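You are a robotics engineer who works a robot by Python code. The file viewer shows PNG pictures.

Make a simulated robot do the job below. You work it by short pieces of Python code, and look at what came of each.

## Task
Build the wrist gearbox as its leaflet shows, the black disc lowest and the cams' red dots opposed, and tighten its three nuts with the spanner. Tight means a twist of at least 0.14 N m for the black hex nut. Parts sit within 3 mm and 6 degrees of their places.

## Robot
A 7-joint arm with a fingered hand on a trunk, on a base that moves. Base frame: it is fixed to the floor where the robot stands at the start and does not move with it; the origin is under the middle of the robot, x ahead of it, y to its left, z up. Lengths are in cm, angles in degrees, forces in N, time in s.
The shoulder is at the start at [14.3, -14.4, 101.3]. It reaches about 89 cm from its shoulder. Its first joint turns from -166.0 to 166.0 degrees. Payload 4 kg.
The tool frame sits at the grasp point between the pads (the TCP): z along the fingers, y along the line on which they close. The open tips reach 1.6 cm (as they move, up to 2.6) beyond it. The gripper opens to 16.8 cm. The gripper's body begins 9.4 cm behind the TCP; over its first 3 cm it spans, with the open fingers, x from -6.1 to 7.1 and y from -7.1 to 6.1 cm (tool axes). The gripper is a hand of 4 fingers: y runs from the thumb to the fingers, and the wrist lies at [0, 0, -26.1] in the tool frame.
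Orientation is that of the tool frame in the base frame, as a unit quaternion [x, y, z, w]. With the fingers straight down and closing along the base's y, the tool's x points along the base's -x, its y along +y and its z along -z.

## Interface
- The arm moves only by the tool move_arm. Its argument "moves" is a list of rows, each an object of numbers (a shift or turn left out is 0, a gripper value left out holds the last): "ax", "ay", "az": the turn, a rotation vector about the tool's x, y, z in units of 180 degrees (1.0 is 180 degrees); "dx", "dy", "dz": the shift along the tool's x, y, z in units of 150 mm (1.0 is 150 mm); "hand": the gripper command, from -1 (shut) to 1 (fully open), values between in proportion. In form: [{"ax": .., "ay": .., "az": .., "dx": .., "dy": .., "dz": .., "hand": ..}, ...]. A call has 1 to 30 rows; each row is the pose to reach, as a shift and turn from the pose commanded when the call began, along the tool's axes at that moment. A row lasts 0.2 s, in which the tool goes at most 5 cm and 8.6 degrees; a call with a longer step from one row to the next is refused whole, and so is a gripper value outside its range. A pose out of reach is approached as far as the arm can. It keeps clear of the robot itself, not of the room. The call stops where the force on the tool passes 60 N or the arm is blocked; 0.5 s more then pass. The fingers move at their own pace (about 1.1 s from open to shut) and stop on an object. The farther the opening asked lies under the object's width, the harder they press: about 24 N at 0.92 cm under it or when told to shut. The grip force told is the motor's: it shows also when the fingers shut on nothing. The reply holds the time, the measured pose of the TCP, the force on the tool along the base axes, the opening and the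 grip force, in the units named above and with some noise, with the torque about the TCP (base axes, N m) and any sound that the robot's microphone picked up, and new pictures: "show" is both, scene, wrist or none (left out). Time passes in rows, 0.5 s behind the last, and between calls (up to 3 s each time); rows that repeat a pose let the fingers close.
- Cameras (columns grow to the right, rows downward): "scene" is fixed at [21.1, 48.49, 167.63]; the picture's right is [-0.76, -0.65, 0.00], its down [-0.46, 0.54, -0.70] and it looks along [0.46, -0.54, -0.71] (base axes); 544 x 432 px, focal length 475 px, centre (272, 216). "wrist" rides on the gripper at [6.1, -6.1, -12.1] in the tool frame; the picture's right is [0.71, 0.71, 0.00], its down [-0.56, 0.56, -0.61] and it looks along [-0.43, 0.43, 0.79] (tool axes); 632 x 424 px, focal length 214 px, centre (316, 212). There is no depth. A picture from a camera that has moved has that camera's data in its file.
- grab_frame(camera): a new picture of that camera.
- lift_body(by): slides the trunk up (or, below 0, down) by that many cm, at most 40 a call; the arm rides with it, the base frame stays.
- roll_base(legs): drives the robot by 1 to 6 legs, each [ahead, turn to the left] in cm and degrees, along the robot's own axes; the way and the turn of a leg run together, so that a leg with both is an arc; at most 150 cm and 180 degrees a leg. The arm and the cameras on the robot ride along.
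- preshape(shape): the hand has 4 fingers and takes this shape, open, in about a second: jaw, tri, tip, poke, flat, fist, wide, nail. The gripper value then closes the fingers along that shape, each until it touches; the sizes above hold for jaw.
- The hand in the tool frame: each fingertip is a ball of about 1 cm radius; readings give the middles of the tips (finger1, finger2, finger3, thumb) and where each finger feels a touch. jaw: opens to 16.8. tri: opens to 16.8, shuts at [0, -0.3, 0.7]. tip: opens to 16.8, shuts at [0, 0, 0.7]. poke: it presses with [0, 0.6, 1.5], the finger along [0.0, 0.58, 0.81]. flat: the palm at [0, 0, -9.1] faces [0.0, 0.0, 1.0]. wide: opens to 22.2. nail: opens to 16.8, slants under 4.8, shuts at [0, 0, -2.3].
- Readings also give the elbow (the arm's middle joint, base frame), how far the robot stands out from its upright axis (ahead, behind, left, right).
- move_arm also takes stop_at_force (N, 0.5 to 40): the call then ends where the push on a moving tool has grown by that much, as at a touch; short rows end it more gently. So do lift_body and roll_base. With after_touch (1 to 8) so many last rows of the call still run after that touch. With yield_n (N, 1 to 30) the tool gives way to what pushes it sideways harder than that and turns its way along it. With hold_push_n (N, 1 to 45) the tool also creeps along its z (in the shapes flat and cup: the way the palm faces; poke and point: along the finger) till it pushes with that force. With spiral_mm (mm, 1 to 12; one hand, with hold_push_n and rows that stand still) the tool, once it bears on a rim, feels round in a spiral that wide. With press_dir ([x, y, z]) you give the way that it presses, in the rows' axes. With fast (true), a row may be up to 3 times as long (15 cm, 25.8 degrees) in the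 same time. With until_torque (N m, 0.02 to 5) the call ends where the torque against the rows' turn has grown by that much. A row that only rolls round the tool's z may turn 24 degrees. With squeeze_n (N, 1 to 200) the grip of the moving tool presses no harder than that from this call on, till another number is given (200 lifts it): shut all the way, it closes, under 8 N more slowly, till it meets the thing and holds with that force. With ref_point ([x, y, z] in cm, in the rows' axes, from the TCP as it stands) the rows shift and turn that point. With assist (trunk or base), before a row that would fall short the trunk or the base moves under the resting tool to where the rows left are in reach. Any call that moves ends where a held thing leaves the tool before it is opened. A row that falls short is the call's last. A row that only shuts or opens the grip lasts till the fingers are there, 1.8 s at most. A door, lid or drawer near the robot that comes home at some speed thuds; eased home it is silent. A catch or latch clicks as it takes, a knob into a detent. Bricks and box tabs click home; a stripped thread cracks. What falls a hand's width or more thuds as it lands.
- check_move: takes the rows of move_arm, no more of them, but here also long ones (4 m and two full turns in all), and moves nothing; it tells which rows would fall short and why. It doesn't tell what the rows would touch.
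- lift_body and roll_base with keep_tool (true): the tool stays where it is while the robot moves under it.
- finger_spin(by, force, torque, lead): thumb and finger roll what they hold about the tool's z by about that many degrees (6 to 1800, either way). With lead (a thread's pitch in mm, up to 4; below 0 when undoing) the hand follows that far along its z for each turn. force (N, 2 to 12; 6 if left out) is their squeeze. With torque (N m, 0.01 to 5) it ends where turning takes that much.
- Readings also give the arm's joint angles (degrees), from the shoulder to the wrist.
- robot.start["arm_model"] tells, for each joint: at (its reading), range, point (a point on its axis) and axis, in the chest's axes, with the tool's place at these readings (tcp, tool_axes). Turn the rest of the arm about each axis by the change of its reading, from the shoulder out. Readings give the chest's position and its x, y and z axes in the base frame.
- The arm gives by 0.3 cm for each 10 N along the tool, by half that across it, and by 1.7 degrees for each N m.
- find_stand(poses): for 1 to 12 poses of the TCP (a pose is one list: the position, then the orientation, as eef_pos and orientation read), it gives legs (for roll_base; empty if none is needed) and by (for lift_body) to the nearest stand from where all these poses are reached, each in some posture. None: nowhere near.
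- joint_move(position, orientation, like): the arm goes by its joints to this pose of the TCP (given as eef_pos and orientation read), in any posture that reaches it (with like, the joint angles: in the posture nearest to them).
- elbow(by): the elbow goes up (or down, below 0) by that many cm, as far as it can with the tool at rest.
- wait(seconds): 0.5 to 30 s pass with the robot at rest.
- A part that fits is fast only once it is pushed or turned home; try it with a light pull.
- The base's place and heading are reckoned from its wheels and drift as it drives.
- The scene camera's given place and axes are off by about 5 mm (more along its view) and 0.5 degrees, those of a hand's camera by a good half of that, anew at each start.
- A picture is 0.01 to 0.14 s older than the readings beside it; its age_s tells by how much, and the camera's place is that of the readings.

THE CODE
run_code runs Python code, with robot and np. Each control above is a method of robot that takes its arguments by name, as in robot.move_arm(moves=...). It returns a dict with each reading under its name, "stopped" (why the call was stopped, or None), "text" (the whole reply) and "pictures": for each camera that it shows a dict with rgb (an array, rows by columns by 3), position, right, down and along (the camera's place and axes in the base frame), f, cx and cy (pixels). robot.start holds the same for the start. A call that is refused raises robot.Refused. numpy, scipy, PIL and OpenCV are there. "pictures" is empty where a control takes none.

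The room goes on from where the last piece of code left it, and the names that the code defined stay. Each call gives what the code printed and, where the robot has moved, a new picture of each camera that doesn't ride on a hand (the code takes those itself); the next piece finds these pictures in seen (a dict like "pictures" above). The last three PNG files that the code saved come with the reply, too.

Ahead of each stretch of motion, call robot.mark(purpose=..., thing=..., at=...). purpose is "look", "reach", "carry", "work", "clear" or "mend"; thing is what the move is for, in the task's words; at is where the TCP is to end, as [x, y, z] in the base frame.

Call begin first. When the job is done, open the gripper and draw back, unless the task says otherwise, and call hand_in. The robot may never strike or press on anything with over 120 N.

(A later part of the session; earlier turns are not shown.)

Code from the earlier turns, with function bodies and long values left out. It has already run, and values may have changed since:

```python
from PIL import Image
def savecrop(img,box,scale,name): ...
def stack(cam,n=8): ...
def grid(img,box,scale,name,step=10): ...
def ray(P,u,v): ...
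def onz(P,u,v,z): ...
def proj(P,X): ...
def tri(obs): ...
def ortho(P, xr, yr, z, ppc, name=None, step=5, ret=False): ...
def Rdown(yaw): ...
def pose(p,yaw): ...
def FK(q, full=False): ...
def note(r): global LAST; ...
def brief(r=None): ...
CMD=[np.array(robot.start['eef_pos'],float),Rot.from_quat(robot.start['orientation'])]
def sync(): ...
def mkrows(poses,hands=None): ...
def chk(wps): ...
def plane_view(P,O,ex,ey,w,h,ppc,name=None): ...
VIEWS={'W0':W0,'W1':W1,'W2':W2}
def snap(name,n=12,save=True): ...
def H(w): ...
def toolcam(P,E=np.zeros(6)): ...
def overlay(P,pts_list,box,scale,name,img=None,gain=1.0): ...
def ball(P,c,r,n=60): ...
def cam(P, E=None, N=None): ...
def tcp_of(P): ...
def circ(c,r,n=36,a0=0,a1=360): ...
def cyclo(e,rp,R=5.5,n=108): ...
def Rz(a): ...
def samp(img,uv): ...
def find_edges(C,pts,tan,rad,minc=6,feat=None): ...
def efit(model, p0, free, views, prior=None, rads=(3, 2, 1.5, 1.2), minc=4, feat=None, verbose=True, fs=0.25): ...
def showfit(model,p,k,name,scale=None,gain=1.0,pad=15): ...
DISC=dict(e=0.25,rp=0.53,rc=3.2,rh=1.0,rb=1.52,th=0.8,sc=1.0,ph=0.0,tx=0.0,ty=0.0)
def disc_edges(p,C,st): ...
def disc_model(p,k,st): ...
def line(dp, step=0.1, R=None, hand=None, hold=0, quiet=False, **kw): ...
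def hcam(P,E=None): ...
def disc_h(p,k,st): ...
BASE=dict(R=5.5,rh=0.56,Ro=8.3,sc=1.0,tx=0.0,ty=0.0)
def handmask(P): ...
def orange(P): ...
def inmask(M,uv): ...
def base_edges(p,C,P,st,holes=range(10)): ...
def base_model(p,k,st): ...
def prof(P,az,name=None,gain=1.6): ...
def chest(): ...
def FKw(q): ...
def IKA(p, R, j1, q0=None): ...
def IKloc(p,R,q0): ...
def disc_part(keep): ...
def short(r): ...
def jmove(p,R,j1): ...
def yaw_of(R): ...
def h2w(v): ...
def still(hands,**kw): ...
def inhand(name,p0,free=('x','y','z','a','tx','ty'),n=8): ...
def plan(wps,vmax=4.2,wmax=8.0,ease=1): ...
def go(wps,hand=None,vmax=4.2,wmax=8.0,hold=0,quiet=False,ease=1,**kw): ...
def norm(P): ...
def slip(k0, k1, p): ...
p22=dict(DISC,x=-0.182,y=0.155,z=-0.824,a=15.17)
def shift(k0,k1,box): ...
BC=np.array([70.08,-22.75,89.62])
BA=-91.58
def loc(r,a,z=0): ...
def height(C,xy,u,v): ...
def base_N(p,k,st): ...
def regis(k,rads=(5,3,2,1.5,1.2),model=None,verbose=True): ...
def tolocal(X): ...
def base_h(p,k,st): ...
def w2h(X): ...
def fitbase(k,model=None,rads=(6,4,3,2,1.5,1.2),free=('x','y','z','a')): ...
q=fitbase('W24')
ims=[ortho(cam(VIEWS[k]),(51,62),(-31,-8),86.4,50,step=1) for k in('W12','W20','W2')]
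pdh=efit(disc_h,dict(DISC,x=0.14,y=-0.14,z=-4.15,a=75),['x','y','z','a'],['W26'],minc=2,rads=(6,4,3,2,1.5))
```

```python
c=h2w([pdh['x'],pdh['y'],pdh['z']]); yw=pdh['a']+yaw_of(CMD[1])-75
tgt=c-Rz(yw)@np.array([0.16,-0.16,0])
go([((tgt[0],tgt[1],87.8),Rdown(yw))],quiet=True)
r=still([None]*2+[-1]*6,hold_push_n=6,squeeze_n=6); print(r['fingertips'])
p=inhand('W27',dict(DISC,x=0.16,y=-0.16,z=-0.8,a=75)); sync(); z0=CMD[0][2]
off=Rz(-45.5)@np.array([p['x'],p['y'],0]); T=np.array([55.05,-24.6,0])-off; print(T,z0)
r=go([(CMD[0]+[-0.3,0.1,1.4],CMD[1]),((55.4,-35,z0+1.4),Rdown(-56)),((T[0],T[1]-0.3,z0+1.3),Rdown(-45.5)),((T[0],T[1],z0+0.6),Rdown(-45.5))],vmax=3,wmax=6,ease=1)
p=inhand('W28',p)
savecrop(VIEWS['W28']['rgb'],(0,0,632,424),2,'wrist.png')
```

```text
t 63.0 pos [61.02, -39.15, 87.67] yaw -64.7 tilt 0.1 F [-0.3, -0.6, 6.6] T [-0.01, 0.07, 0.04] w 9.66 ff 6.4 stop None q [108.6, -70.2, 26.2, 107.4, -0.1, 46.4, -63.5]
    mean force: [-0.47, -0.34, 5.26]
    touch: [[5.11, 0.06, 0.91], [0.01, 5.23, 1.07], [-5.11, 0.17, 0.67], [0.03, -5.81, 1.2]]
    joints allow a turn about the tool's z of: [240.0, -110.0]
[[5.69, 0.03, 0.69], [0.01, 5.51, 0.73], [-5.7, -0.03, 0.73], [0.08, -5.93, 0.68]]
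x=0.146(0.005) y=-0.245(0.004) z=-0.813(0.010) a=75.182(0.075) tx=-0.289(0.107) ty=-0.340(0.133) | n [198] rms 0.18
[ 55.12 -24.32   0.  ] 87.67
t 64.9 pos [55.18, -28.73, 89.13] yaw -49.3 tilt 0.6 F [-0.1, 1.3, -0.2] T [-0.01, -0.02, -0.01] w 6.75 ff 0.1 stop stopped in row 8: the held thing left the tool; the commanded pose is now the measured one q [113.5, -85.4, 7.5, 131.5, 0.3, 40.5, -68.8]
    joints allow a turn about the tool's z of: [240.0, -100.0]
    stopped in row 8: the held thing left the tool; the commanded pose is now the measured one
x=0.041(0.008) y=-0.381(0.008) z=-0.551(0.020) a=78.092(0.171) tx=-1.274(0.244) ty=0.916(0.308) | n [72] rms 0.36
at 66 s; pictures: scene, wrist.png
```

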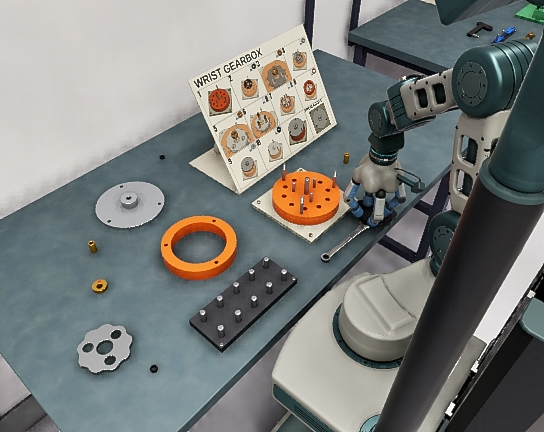

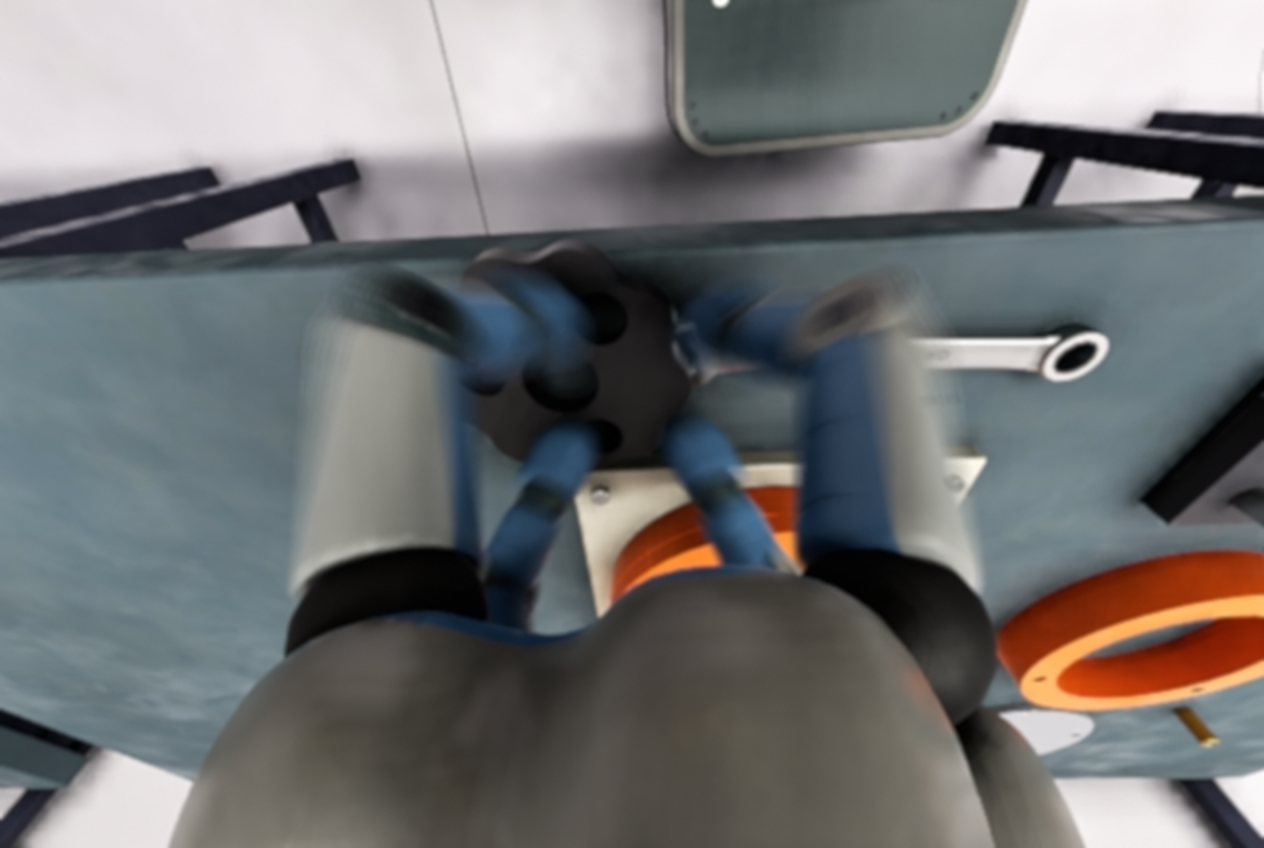

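```python
W29=snap('W29'); S3=stack('scene',12); grid(S3['rgb'],(310,170,420,270),10,'b.png')
pdh=efit(disc_h,dict(DISC,x=2.2,y=-1.9,z=-2.1,a=72),['x','y','z','a'],['W29'],minc=2,rads=(8,6,4,3,2,1.5))
pdh=efit(disc_h,pdh,['x','y','z','a','tx','ty'],['W29'],minc=2,rads=(3,2,1.5))
showfit(disc_h,pdh,'W29','a.png',gain=2,scale=6)
print(h2w([pdh['x'],pdh['y'],pdh['z']]),pdh['a']+yaw_of(CMD[1]))
```

```text
W29 cam in tool [  6.16  -6.12 -12.08] by cmd [  6.16  -6.12 -12.08] tips [[4.22, -0.01, 0.69], [0.0, 3.93, 0.72], [-4.23, 0.02, 0.57], [-0.09, -4.5, 0.73]]
x=2.073(0.008) y=-1.813(0.006) z=-1.892(0.017) a=72.359(0.112) | n [139] rms 0.38
x=2.064(0.009) y=-1.828(0.005) z=-1.957(0.019) a=72.518(0.106) tx=2.331(0.215) ty=3.455(0.186) | n [150] rms 0.35
[ 55.14 -31.49  87.17] 23.23223591857827
at 66 s; pictures: wrist.png, b.png, a.png
```

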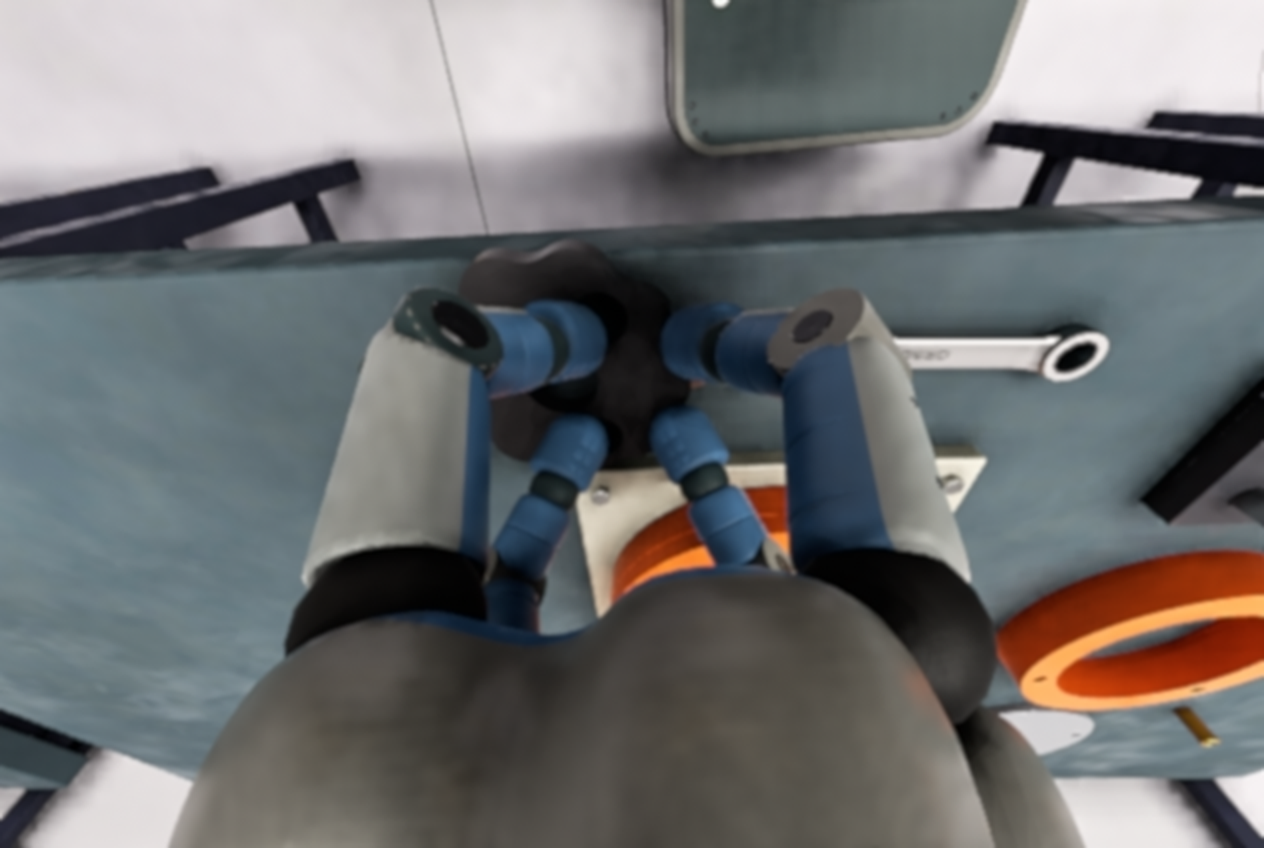

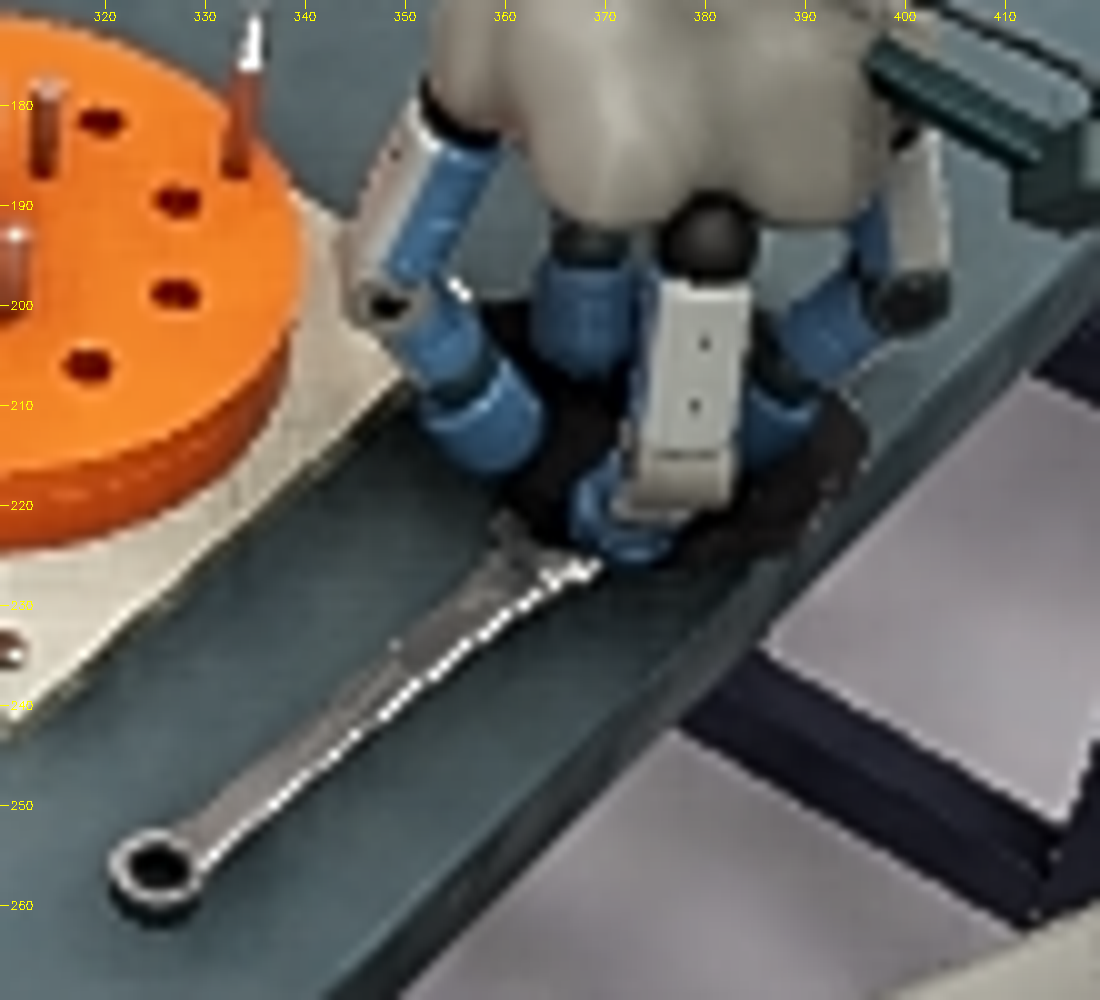

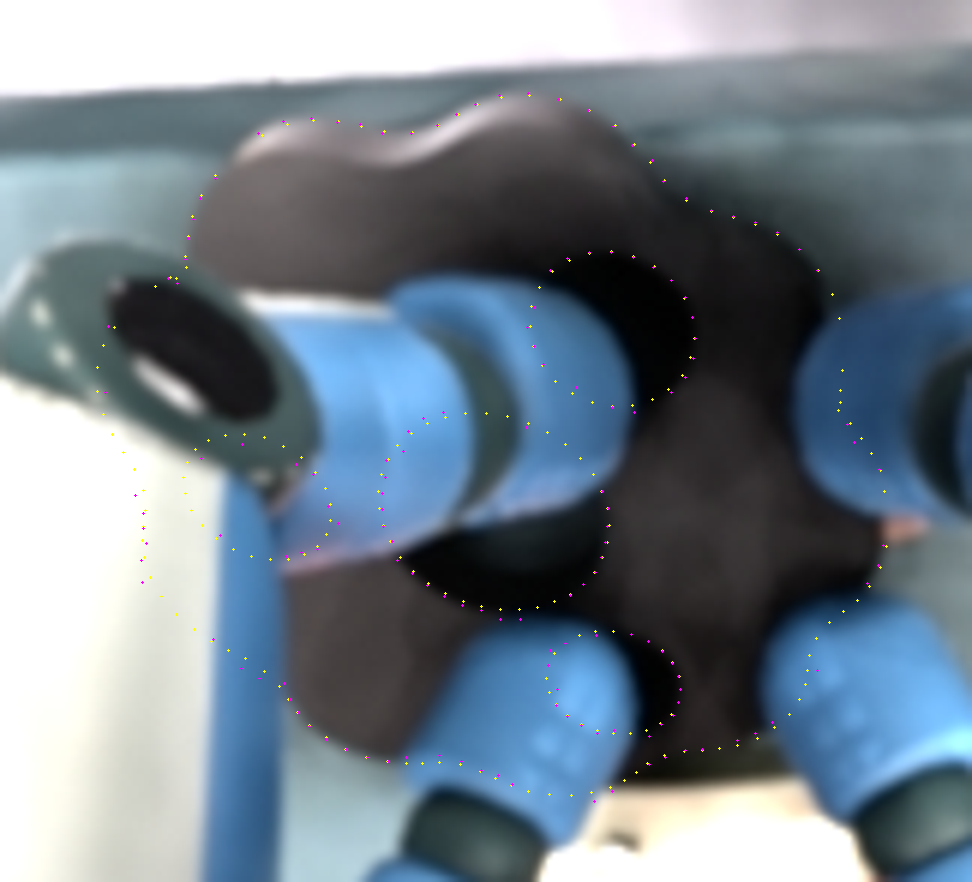

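```python
c=h2w([pdh['x'],pdh['y'],pdh['z']]); yw=pdh['a']+yaw_of(CMD[1])-45
tgt=c-Rz(yw)@(0.2*np.array([np.cos(np.radians(45)),np.sin(np.radians(45)),0])); print(tgt,yw)
robot.mark(purpose='mend',thing='black disc',at=[float(tgt[0]),float(tgt[1]),87.6])
go([((55.1,-29.5,90.3),Rdown(-45)),((tgt[0],tgt[1],90.3),Rdown(yw))],hand=H(11.0),hold=1,squeeze_n=6)
W30=snap('W30')
pdh=efit(disc_h,dict(DISC,x=0.14,y=0.14,z=-3.1,a=45,tx=3.8,ty=1.6),['x','y','z','a'],['W30'],minc=2,rads=(6,4,3,2,1.5))
pdh=efit(disc_h,pdh,['x','y','z','a','tx','ty'],['W30'],minc=2,rads=(2,1.5))
print(h2w([pdh['x'],pdh['y'],pdh['z']]),pdh['a']+yaw_of(CMD[1]))
ortho(cam(W30),(47,64),(-40,-20),86.5,50,'a.png',step=1);
```

```text
[ 54.96 -31.57  87.17] -21.76776408142173
t 67.5 pos [54.87, -31.68, 90.36] yaw -21.8 tilt 0.4 F [0.0, 0.3, 0.2] T [0.05, 0.03, 0.02] w 11.03 ff 0.0 stop None q [113.5, -80.0, 8.9, 126.7, 0.0, 44.8, -101.6]
    joints allow a turn about the tool's z of: [270.0, -70.0]
W30 cam in tool [  5.98  -6.11 -11.97] by cmd [  5.94  -6.28 -12.05] tips [[6.37, -0.02, 0.75], [-0.03, 6.45, 0.61], [-6.41, 0.08, 0.68], [0.04, -6.48, 0.69]]
x=0.135(0.005) y=0.150(0.005) z=-3.093(0.011) a=45.163(0.081) | n [208] rms 0.27
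x=0.122(0.006) y=0.151(0.005) z=-3.074(0.012) a=44.957(0.092) tx=3.044(0.155) ty=1.423(0.160) | n [208] rms 0.26
[ 55.13 -31.47  87.23] 23.188968093767706
at 67 s; pictures: scene, wrist.png, a.png
```

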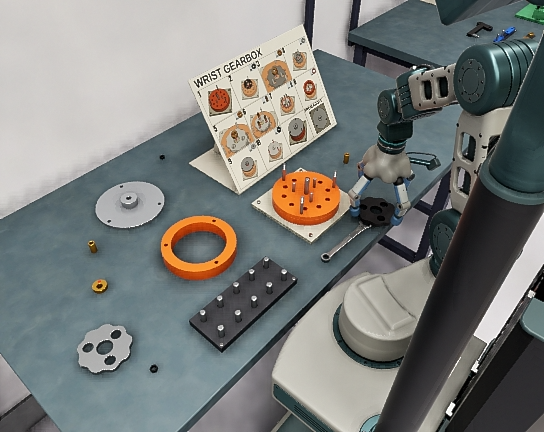

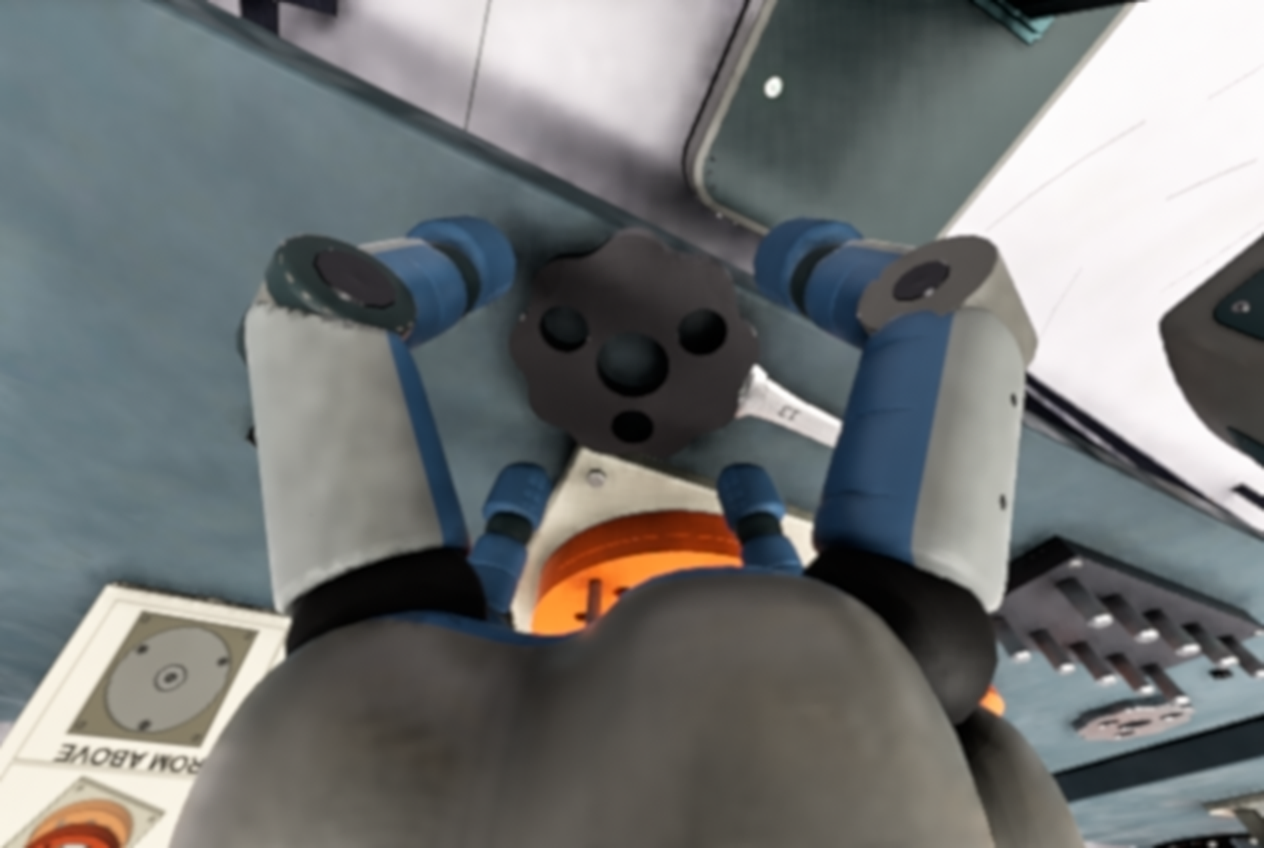

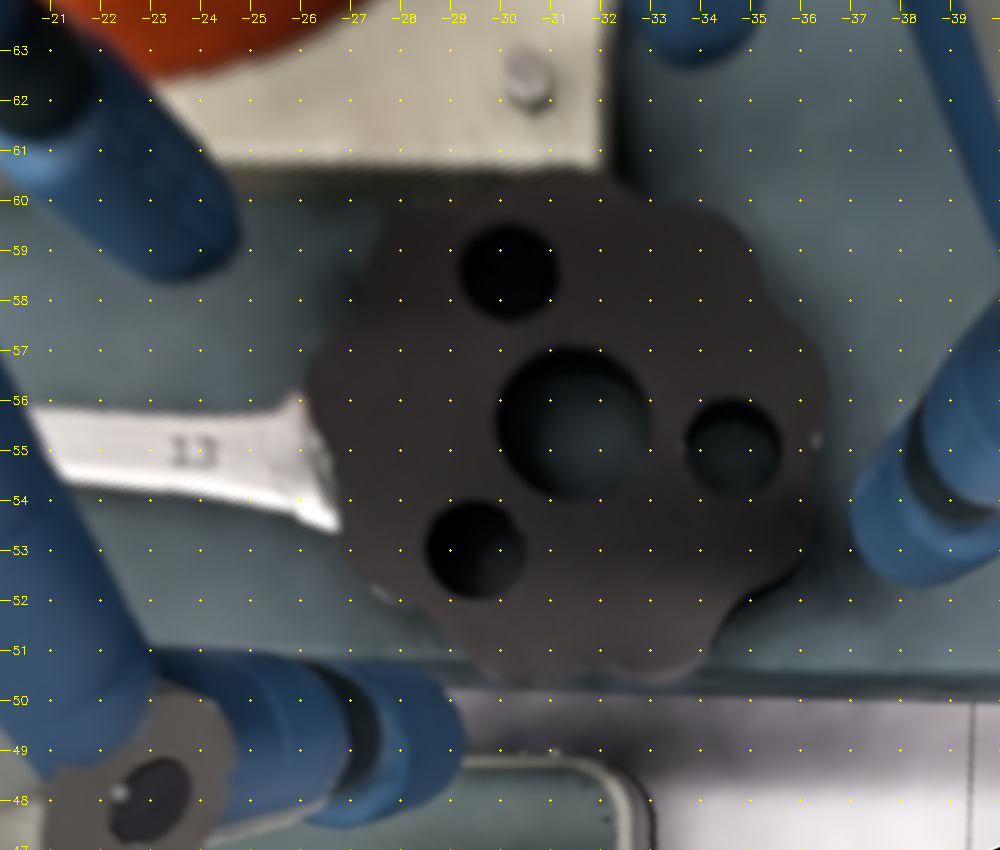

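```python
go([((CMD[0][0],CMD[0][1],87.8),CMD[1])],quiet=True)
r=still([None]*2+[-1]*8,hold_push_n=4,squeeze_n=6); print(r['fingertips'])
if r['grip_width']>9.58: r=still([-1]*3,hold_push_n=3,squeeze_n=6)
p=inhand('W31',dict(pdh,z=-0.5)); sync(); z0=CMD[0][2]
off=Rz(-45)@np.array([p['x'],p['y'],0]); T=np.array([54.95,-25.2,0])-off; print(T,z0)
r=go([(CMD[0]+[0,0.2,1.2],Rdown(-27)),((T[0],T[1]-0.5,z0+1.1),Rdown(-45)),((T[0],T[1],z0+0.5),Rdown(-45))],vmax=1.8,wmax=6,ease=1)
p=inhand('W32',p); print(slip('W31','W32',p))
savecrop(VIEWS['W32']['rgb'],(0,0,632,424),2,'wrist.png')
```

```text
t 71.2 pos [54.81, -31.62, 87.73] yaw -22.0 tilt 0.2 F [-0.3, -1.4, 2.4] T [0.07, -0.07, -0.03] w 9.49 ff 6.7 stop None q [113.1, -79.7, 12.4, 128.8, 0.0, 38.9, -101.3]
    mean force: [0.4, -0.22, 2.98]
    touch: [[4.91, -0.06, 0.79], [0.23, 5.18, 0.94], [-5.18, -0.3, 0.82], [-0.02, -5.32, 0.92]]
    joints allow a turn about the tool's z of: [280.0, -70.0]
[[5.56, -0.05, 0.74], [0.02, 5.61, 0.68], [-5.7, -0.04, 0.65], [-0.05, -5.84, 0.67]]
x=0.208(0.005) y=0.092(0.005) z=-0.461(0.009) a=45.158(0.078) tx=3.101(0.118) ty=1.522(0.125) | n [205] rms 0.23
[ 54.74 -25.12   0.  ] 87.73
t 72.8 pos [54.78, -25.11, 88.09] yaw -45.3 tilt 0.3 F [-0.3, 0.2, -0.8] T [-0.11, 0.03, 0.02] w 9.48 ff 6.2 stop None q [109.4, -88.0, 4.3, 138.8, 0.4, 36.7, -66.2]
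    touch: [[4.92, -0.14, 0.75], [0.28, 4.9, 0.63], [-4.98, -0.28, 0.64], [0.05, -5.1, 0.53]]
    joints allow a turn about the tool's z of: [240.0, -100.0]
x=0.209(0.005) y=0.085(0.005) z=-0.492(0.010) a=45.191(0.087) tx=2.692(0.127) ty=1.254(0.134) | n [194] rms 0.26
[-0.037, -0.043, -0.056, -0.003]
at 73 s; pictures: scene, wrist.png
```

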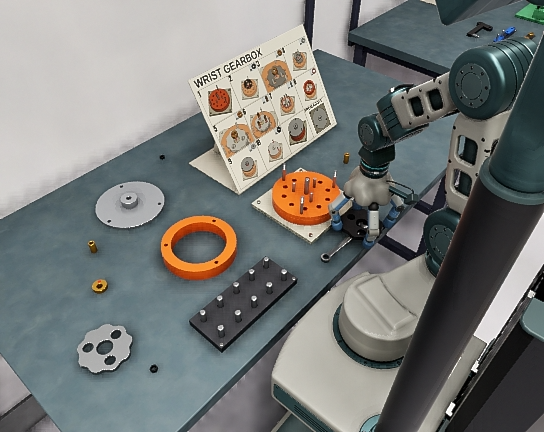

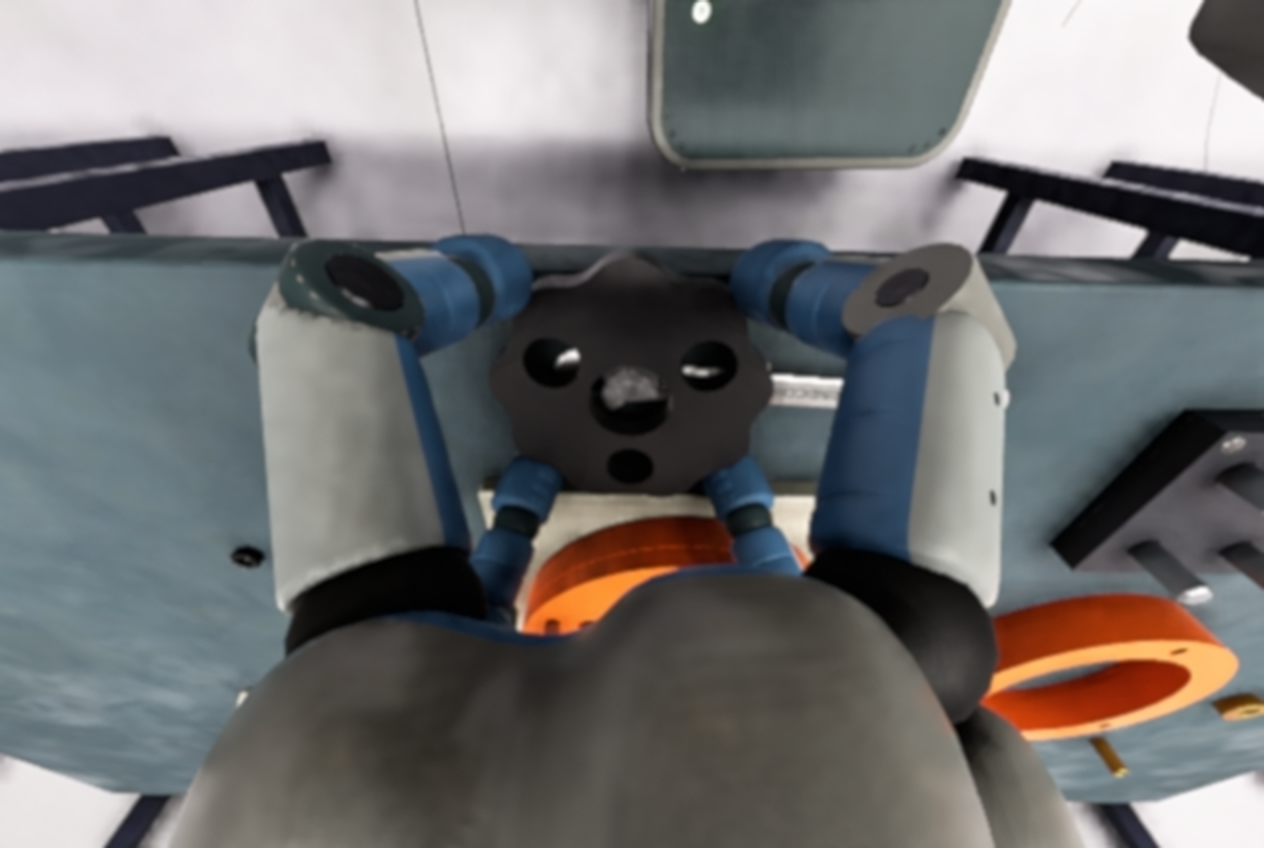

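```python
r=line((0,0,-0.1),0.1,hand=H(10.5),hold=1,squeeze_n=6)
r=line((0.05,0,-0.45),0.25,hand=H(10.5))
p=inhand('W33',dict(p,z=-0.25,tx=0,ty=0))
```

```text
t 73.9 pos [54.75, -25.07, 87.89] yaw -45.2 tilt 0.1 F [0.4, 0.8, 0.4] T [-0.03, 0.06, -0.03] w 10.39 ff 0.1 stop None q [109.4, -87.9, 4.5, 138.9, 0.2, 36.6, -66.3]
    joints allow a turn about the tool's z of: [240.0, -100.0]
t 74.6 pos [54.76, -25.12, 87.59] yaw -45.2 tilt 0.4 F [-1.9, 0.3, 6.6] T [0.08, -0.25, 0.05] w 10.43 ff 0.1 stop None q [111.0, -89.1, 5.6, 137.8, -0.1, 36.3, -66.6]
    touch: [-, [0.17, 6.66, 1.71], [-6.57, -0.18, 1.63], -]
    joints allow a turn about the tool's z of: [240.0, -100.0]
x=0.236(0.005) y=0.109(0.005) z=-0.181(0.009) a=45.103(0.085) tx=-0.062(0.114) ty=0.005(0.122) | n [191] rms 0.25
at 75 s; pictures: scene
```

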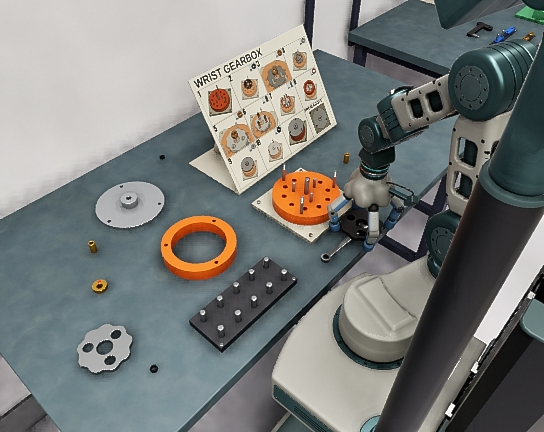

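```python
r=line((0,0,0.15),0.2,hand=-1,hold=3,squeeze_n=10); print(r['fingertips'])
p=inhand('W34',p)
robot.mark(purpose='carry',thing='black disc',at=[70.1,-22.9,91.4])
r=go([((54.9,-25.1,90.5),Rdown(-38))],vmax=1.2,wmax=4,ease=2)
p2=inhand('W35',p); print(slip('W34','W35',p))
```

```text
t 75.8 pos [54.77, -25.1, 87.6] yaw -45.2 tilt 0.2 F [-0.8, 0.3, 3.9] T [0.04, -0.18, 0.0] w 9.77 ff 9.7 stop None q [111.0, -89.1, 5.4, 138.0, -0.1, 36.3, -66.4]
    mean force: [-0.47, -0.09, 4.1]
    touch: [[5.7, 0.26, 1.35], [0.25, 5.87, 1.6], [-5.96, -0.32, 1.39], [-0.42, -5.89, 1.22]]
    joints allow a turn about the tool's z of: [240.0, -100.0]
[[5.72, 0.04, 0.56], [0.07, 5.67, 0.6], [-5.86, -0.04, 0.57], [-0.11, -6.05, 0.54]]
x=0.219(0.005) y=0.084(0.005) z=-0.186(0.009) a=45.247(0.086) tx=-0.140(0.116) ty=0.081(0.121) | n [195] rms 0.26
t 77.2 pos [54.96, -24.98, 90.18] yaw -38.1 tilt 0.4 F [0.0, -0.6, -4.9] T [0.02, -0.01, -0.01] w 9.45 ff 9.8 stop None q [110.6, -89.0, 0.8, 136.5, 0.0, 42.6, -73.4]
    touch: [[4.9, -0.22, 0.64], [0.15, 4.75, 0.59], [-5.03, -0.31, 0.69], [0.02, -5.04, 0.62]]
    joints allow a turn about the tool's z of: [240.0, -90.0]
x=0.215(0.006) y=0.072(0.006) z=-0.279(0.010) a=45.401(0.099) tx=-0.336(0.123) ty=0.161(0.125) | n [193] rms 0.27
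[-0.093, -0.112, -0.121, -0.094]
at 77 s; pictures: scene
```

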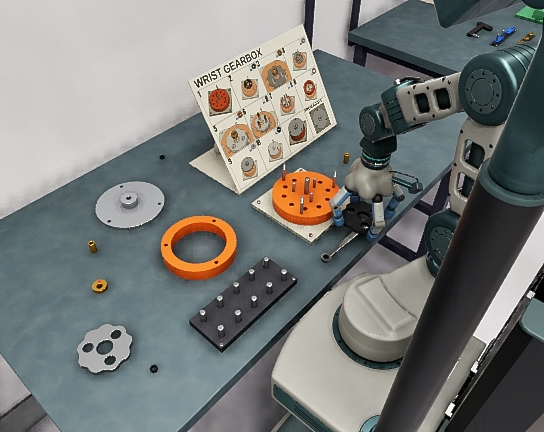

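```python
HELD=p2
def place_target(h,hole,ecc,z):
    # TCP pose that puts the held disc (in-hand fit h) on the housing, given hole at local 0, centre ecc along local x
    yw=BA-(h['a']+hole); yw=(yw+270)%360-270
    T=loc(ecc,0)-Rz(yw)@np.array([h['x'],h['y'],0]); T[2]=z; return T,yw
T,yw=place_target(HELD,240,0.24,97.0); print(T,yw)
r=go([((56.5,-24.8,96.2),Rdown(-30)),((59,-24.3,97.2),Rdown(-26)),(T,Rdown(yw))],vmax=2.0,wmax=4,ease=2)
p3=inhand('W36',p2); print(slip('W35','W36',p2))
savecrop(VIEWS['W36']['rgb'],(0,0,632,424),2,'wrist.png')
q=fitbase('W36'); showfit(base_h,q,'W36','a.png')
```

```text
[ 69.85 -23.    97.  ] -16.981283947539794
t 80.1 pos [69.93, -22.97, 96.76] yaw -16.9 tilt 0.2 F [-0.1, -0.5, -4.9] T [0.01, -0.01, 0.0] w 9.45 ff 10.2 stop None q [90.4, -79.3, 8.7, 111.5, -0.1, 59.6, -84.0]
    touch: [[4.84, -0.19, 0.56], [0.22, 4.84, 0.7], [-5.04, -0.34, 0.72], [0.03, -5.03, 0.57]]
    joints allow a turn about the tool's z of: [250.0, -80.0]
x=0.211(0.005) y=0.072(0.005) z=-0.371(0.010) a=45.226(0.089) tx=0.017(0.145) ty=-0.095(0.144) | n [202] rms 0.31
[-0.031, -0.02, -0.035, -0.014]
x=0.041(0.004) y=0.233(0.004) z=-6.955(0.013) a=-74.705(0.061) | n [108] rms 0.19
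  expected [ 0.15  0.3  -7.38] -74.6  base by cmd [ 69.95 -22.78  90.05] -91.69
at 80 s; pictures: scene, wrist.png, a.png
```

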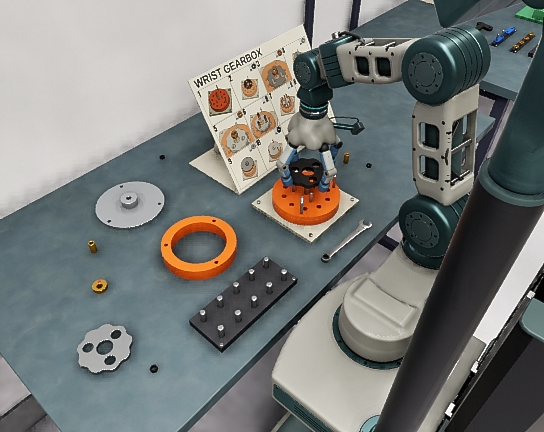

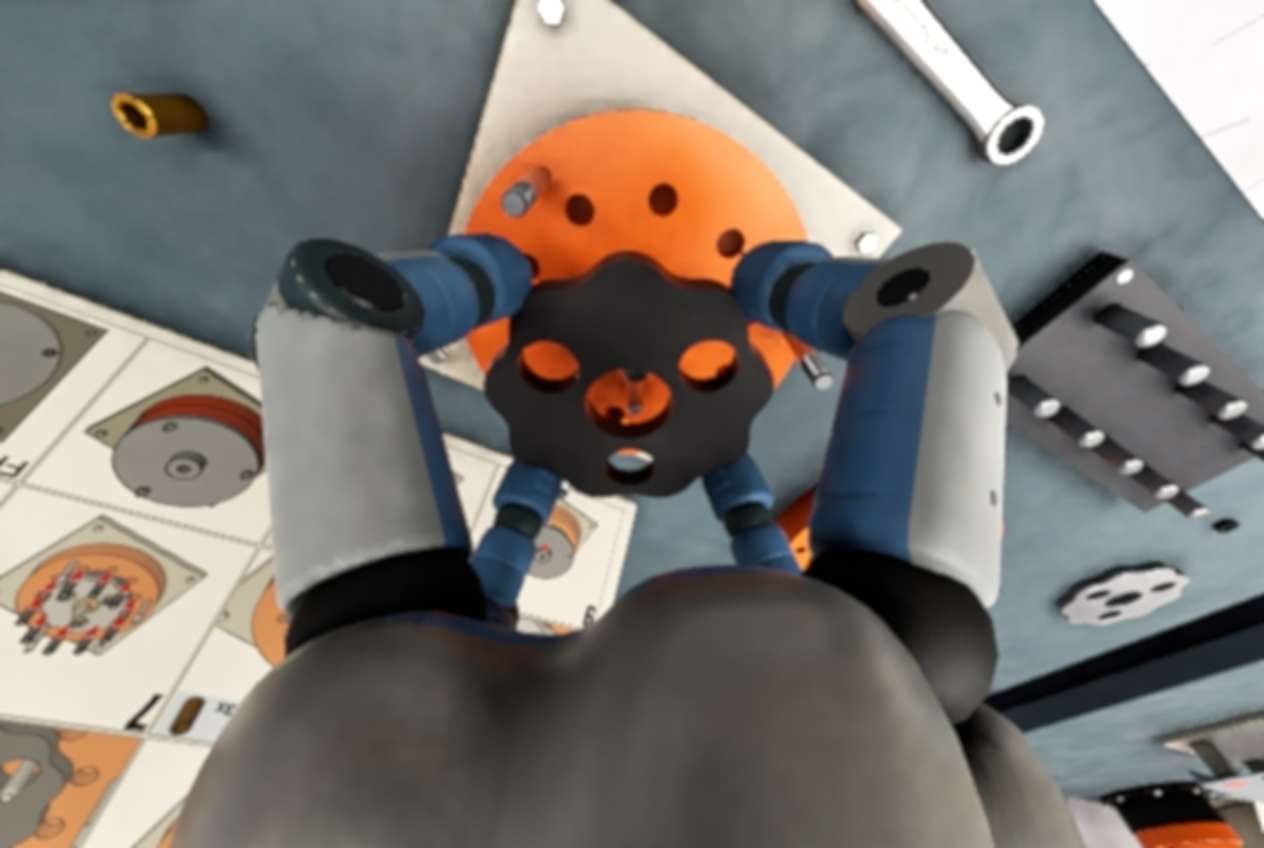

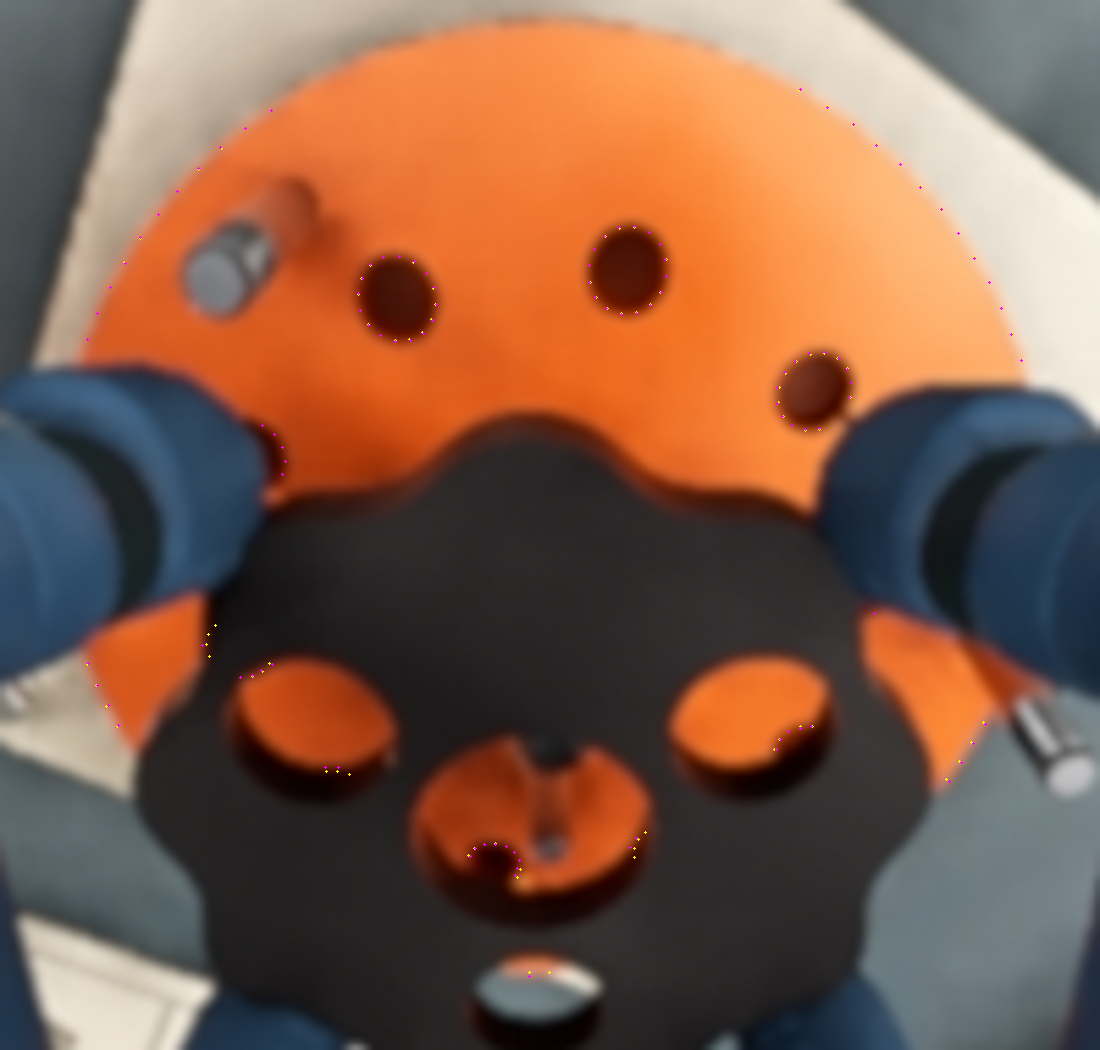

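```python
r=go([(CMD[0]+[-0.03,0,-4.7],CMD[1])],vmax=1.0,ease=1)
p4=inhand('W37',p2); print(slip('W35','W37',p2))
savecrop(VIEWS['W37']['rgb'],(0,0,632,424),2,'wrist.png')
def base_h2(held):
    def m(p,k,st):
        C=hcam(VIEWS[k]); pts,tan,ok,st2=base_edges(p,C,VIEWS[k],st)
        if st is None:
            # leave out what the held disc hides
            v=pts-C['position']; ok=ok.copy()
            for dz in (0,-0.8):
                X=C['position']+v*((held['z']+dz-C['position'][2])/v[:,2])[:,None]
                ok&=np.hypot(X[:,0]-held['x'],X[:,1]-held['y'])>5.2
            st2=ok
        return C,pts,tan,st2,st2
    return m
q=fitbase('W37',base_h2(p4)); showfit(base_h2(p4),q,'W37','a.png')
q36=fitbase('W36',base_h2(p3)) if False else None
print(tcp_of(VIEWS['W36'])[0],tcp_of(VIEWS['W37'])[0])
```

```text
t 81.8 pos [69.68, -22.92, 92.1] yaw -16.8 tilt 0.2 F [0.2, 0.0, -4.6] T [-0.01, 0.02, -0.01] w 9.45 ff 10.0 stop None q [94.3, -83.4, 15.3, 112.9, -0.1, 51.7, -83.7]
    touch: [[4.89, -0.16, 0.62], [0.2, 4.82, 0.69], [-5.0, -0.37, 0.8], [0.02, -5.08, 0.6]]
    joints allow a turn about the tool's z of: [250.0, -80.0]
x=0.182(0.007) y=0.046(0.007) z=-0.308(0.012) a=45.355(0.109) tx=-0.807(0.135) ty=0.275(0.141) | n [182] rms 0.34
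[0.04, 0.066, -0.092, 0.025]
x=0.060(0.004) y=0.240(0.005) z=-2.315(0.009) a=-74.804(0.079) | n [94] rms 0.27
  expected [ 0.18  0.31 -2.68] -74.6  base by cmd [ 69.94 -22.78  89.98] -91.79
[ 69.89 -22.87  96.66] [ 69.9  -22.81  92.07]
at 82 s; pictures: scene, wrist.png, a.png
```

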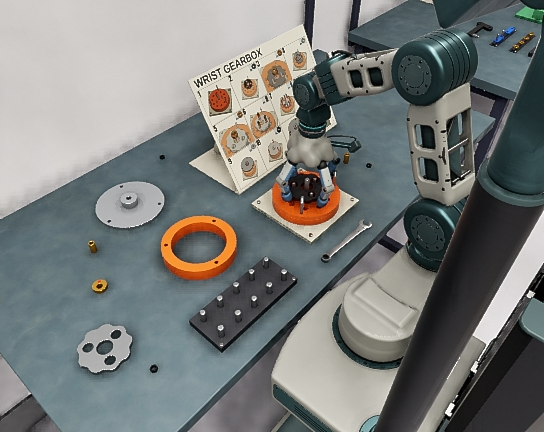

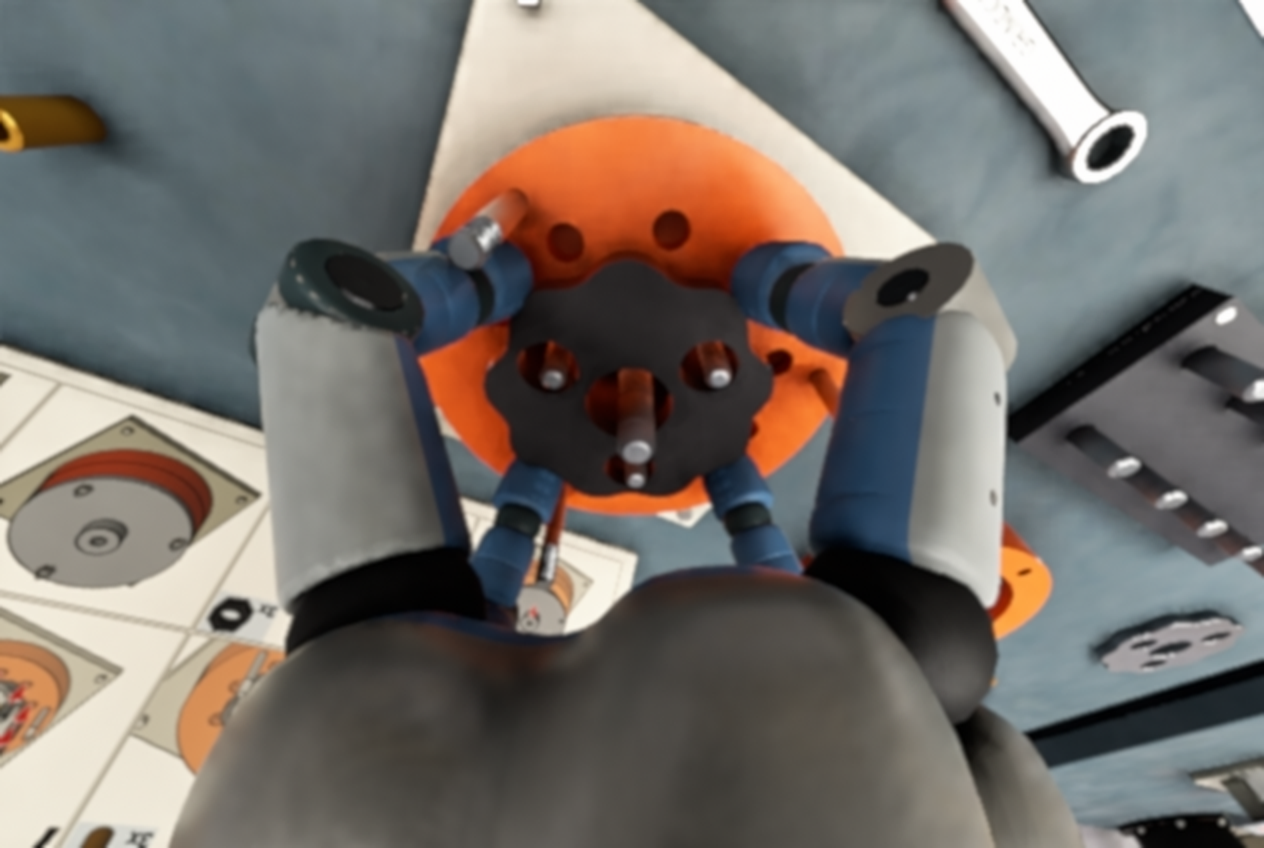

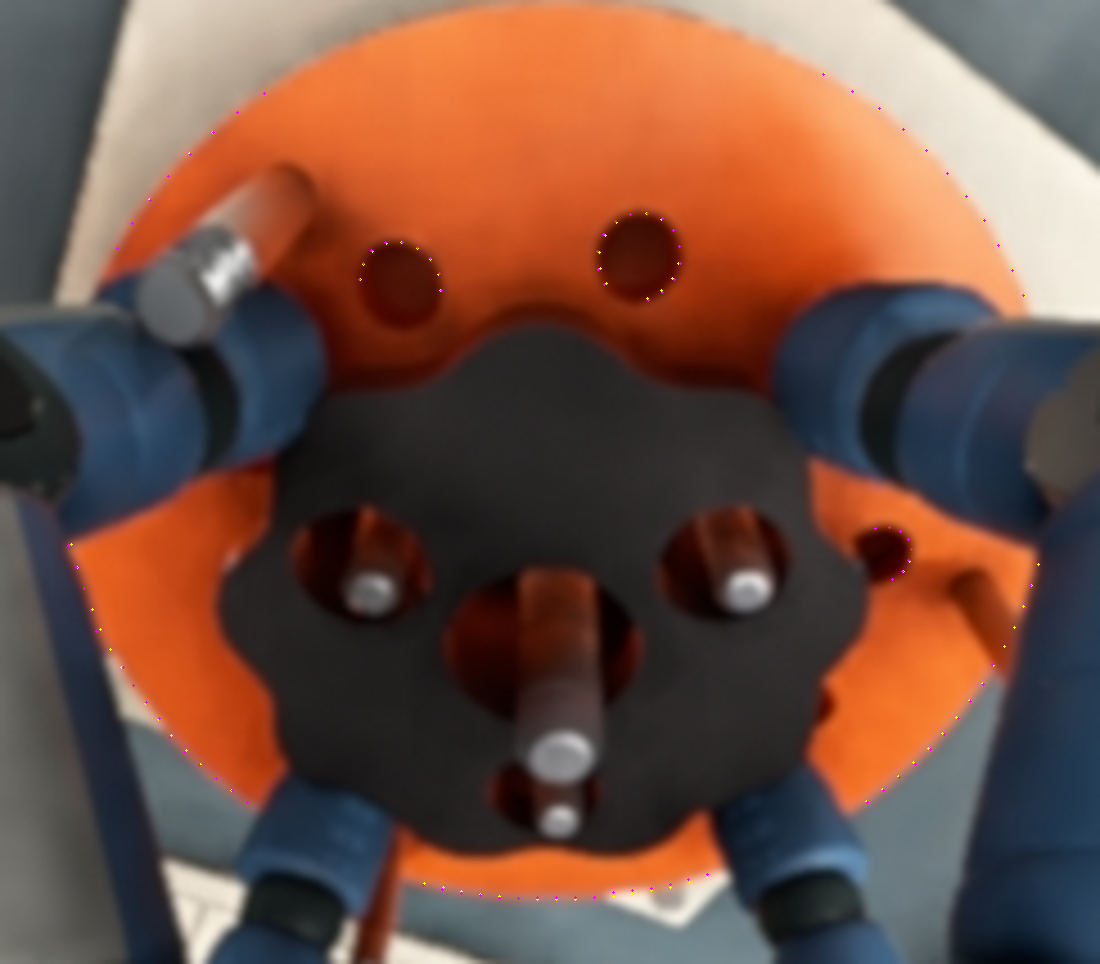

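```python
def hline(d,step=0.1,**kw): return line(Rz(yaw_of(CMD[1]))@np.asarray(d,float),step,**kw)
r=hline((-0.07,-0.045,-0.35),0.2,quiet=True)
r=line((0,0,-0.6),0.08,stop_at_force=2.5)
p5=inhand('W38',p2); q=fitbase('W38',base_h2(p5))
robot.mark(purpose='clear',thing='black disc',at=[69.8,-23,97])
r=still([H(10.3)]*2,squeeze_n=6)
p6=inhand('W39',dict(p2,z=-0.85)); q=fitbase('W39',base_h2(p6))
def rel(d,b):
    v=Rz(-b['a'])@np.array([d['x']-b['x'],d['y']-b['y'],d['z']-b['z']]); return v,((d['a']-b['a']+60)%120-60)
print(rel(p6,q))
savecrop(VIEWS['W39']['rgb'],(0,0,632,424),2,'wrist.png')
```

```text
t 83.8 pos [69.78, -22.93, 91.73] yaw -16.9 tilt 0.1 F [0.0, -0.1, -3.2] T [0.04, 0.01, 0.03] w 9.45 ff 10.4 stop stopped in row 3: the force on the tool changed by as much as was asked; the commanded pose now lies on the row's line, as far along as the tool got q [94.3, -83.4, 15.7, 113.2, -0.2, 50.9, -83.7]
    touch: [[4.9, -0.21, 0.61], [0.24, 4.95, 0.71], [-4.95, -0.28, 0.66], [0.0, -5.12, 0.62]]
    joints allow a turn about the tool's z of: [250.0, -80.0]
    stopped in row 3: the force on the tool changed by as much as was asked; the commanded pose now lies on the row's line, as far along as the tool got
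x=0.187(0.006) y=0.038(0.006) z=-0.302(0.012) a=45.157(0.102) tx=-0.692(0.137) ty=0.304(0.138) | n [173] rms 0.31
x=0.118(0.004) y=0.246(0.005) z=-1.861(0.009) a=-74.867(0.077) | n [83] rms 0.27
  expected [ 0.23  0.26 -2.11] -74.67  base by cmd [ 69.96 -22.73  89.87] -91.78
t 84.9 pos [69.78, -22.94, 91.73] yaw -16.8 tilt 0.2 F [0.2, -0.7, 1.1] T [0.0, 0.02, 0.0] w 10.28 ff 0.1 stop None q [94.3, -83.4, 15.7, 113.3, -0.1, 50.8, -83.8]
    mean force: [0.17, -0.26, -0.26]
    joints allow a turn about the tool's z of: [250.0, -80.0]
x=0.221(0.005) y=-0.023(0.005) z=-0.888(0.012) a=45.744(0.098) tx=0.513(0.158) ty=-0.028(0.152) | n [192] rms 0.30
x=0.110(0.004) y=0.259(0.005) z=-1.873(0.008) a=-74.815(0.067) | n [107] rms 0.28
  expected [ 0.23  0.26 -2.11] -74.67  base by cmd [ 69.96 -22.71  89.86] -91.72
(array([0.3 , 0.03, 0.98]), np.float64(0.5586466091194211))
at 85 s; pictures: scene, wrist.png
```

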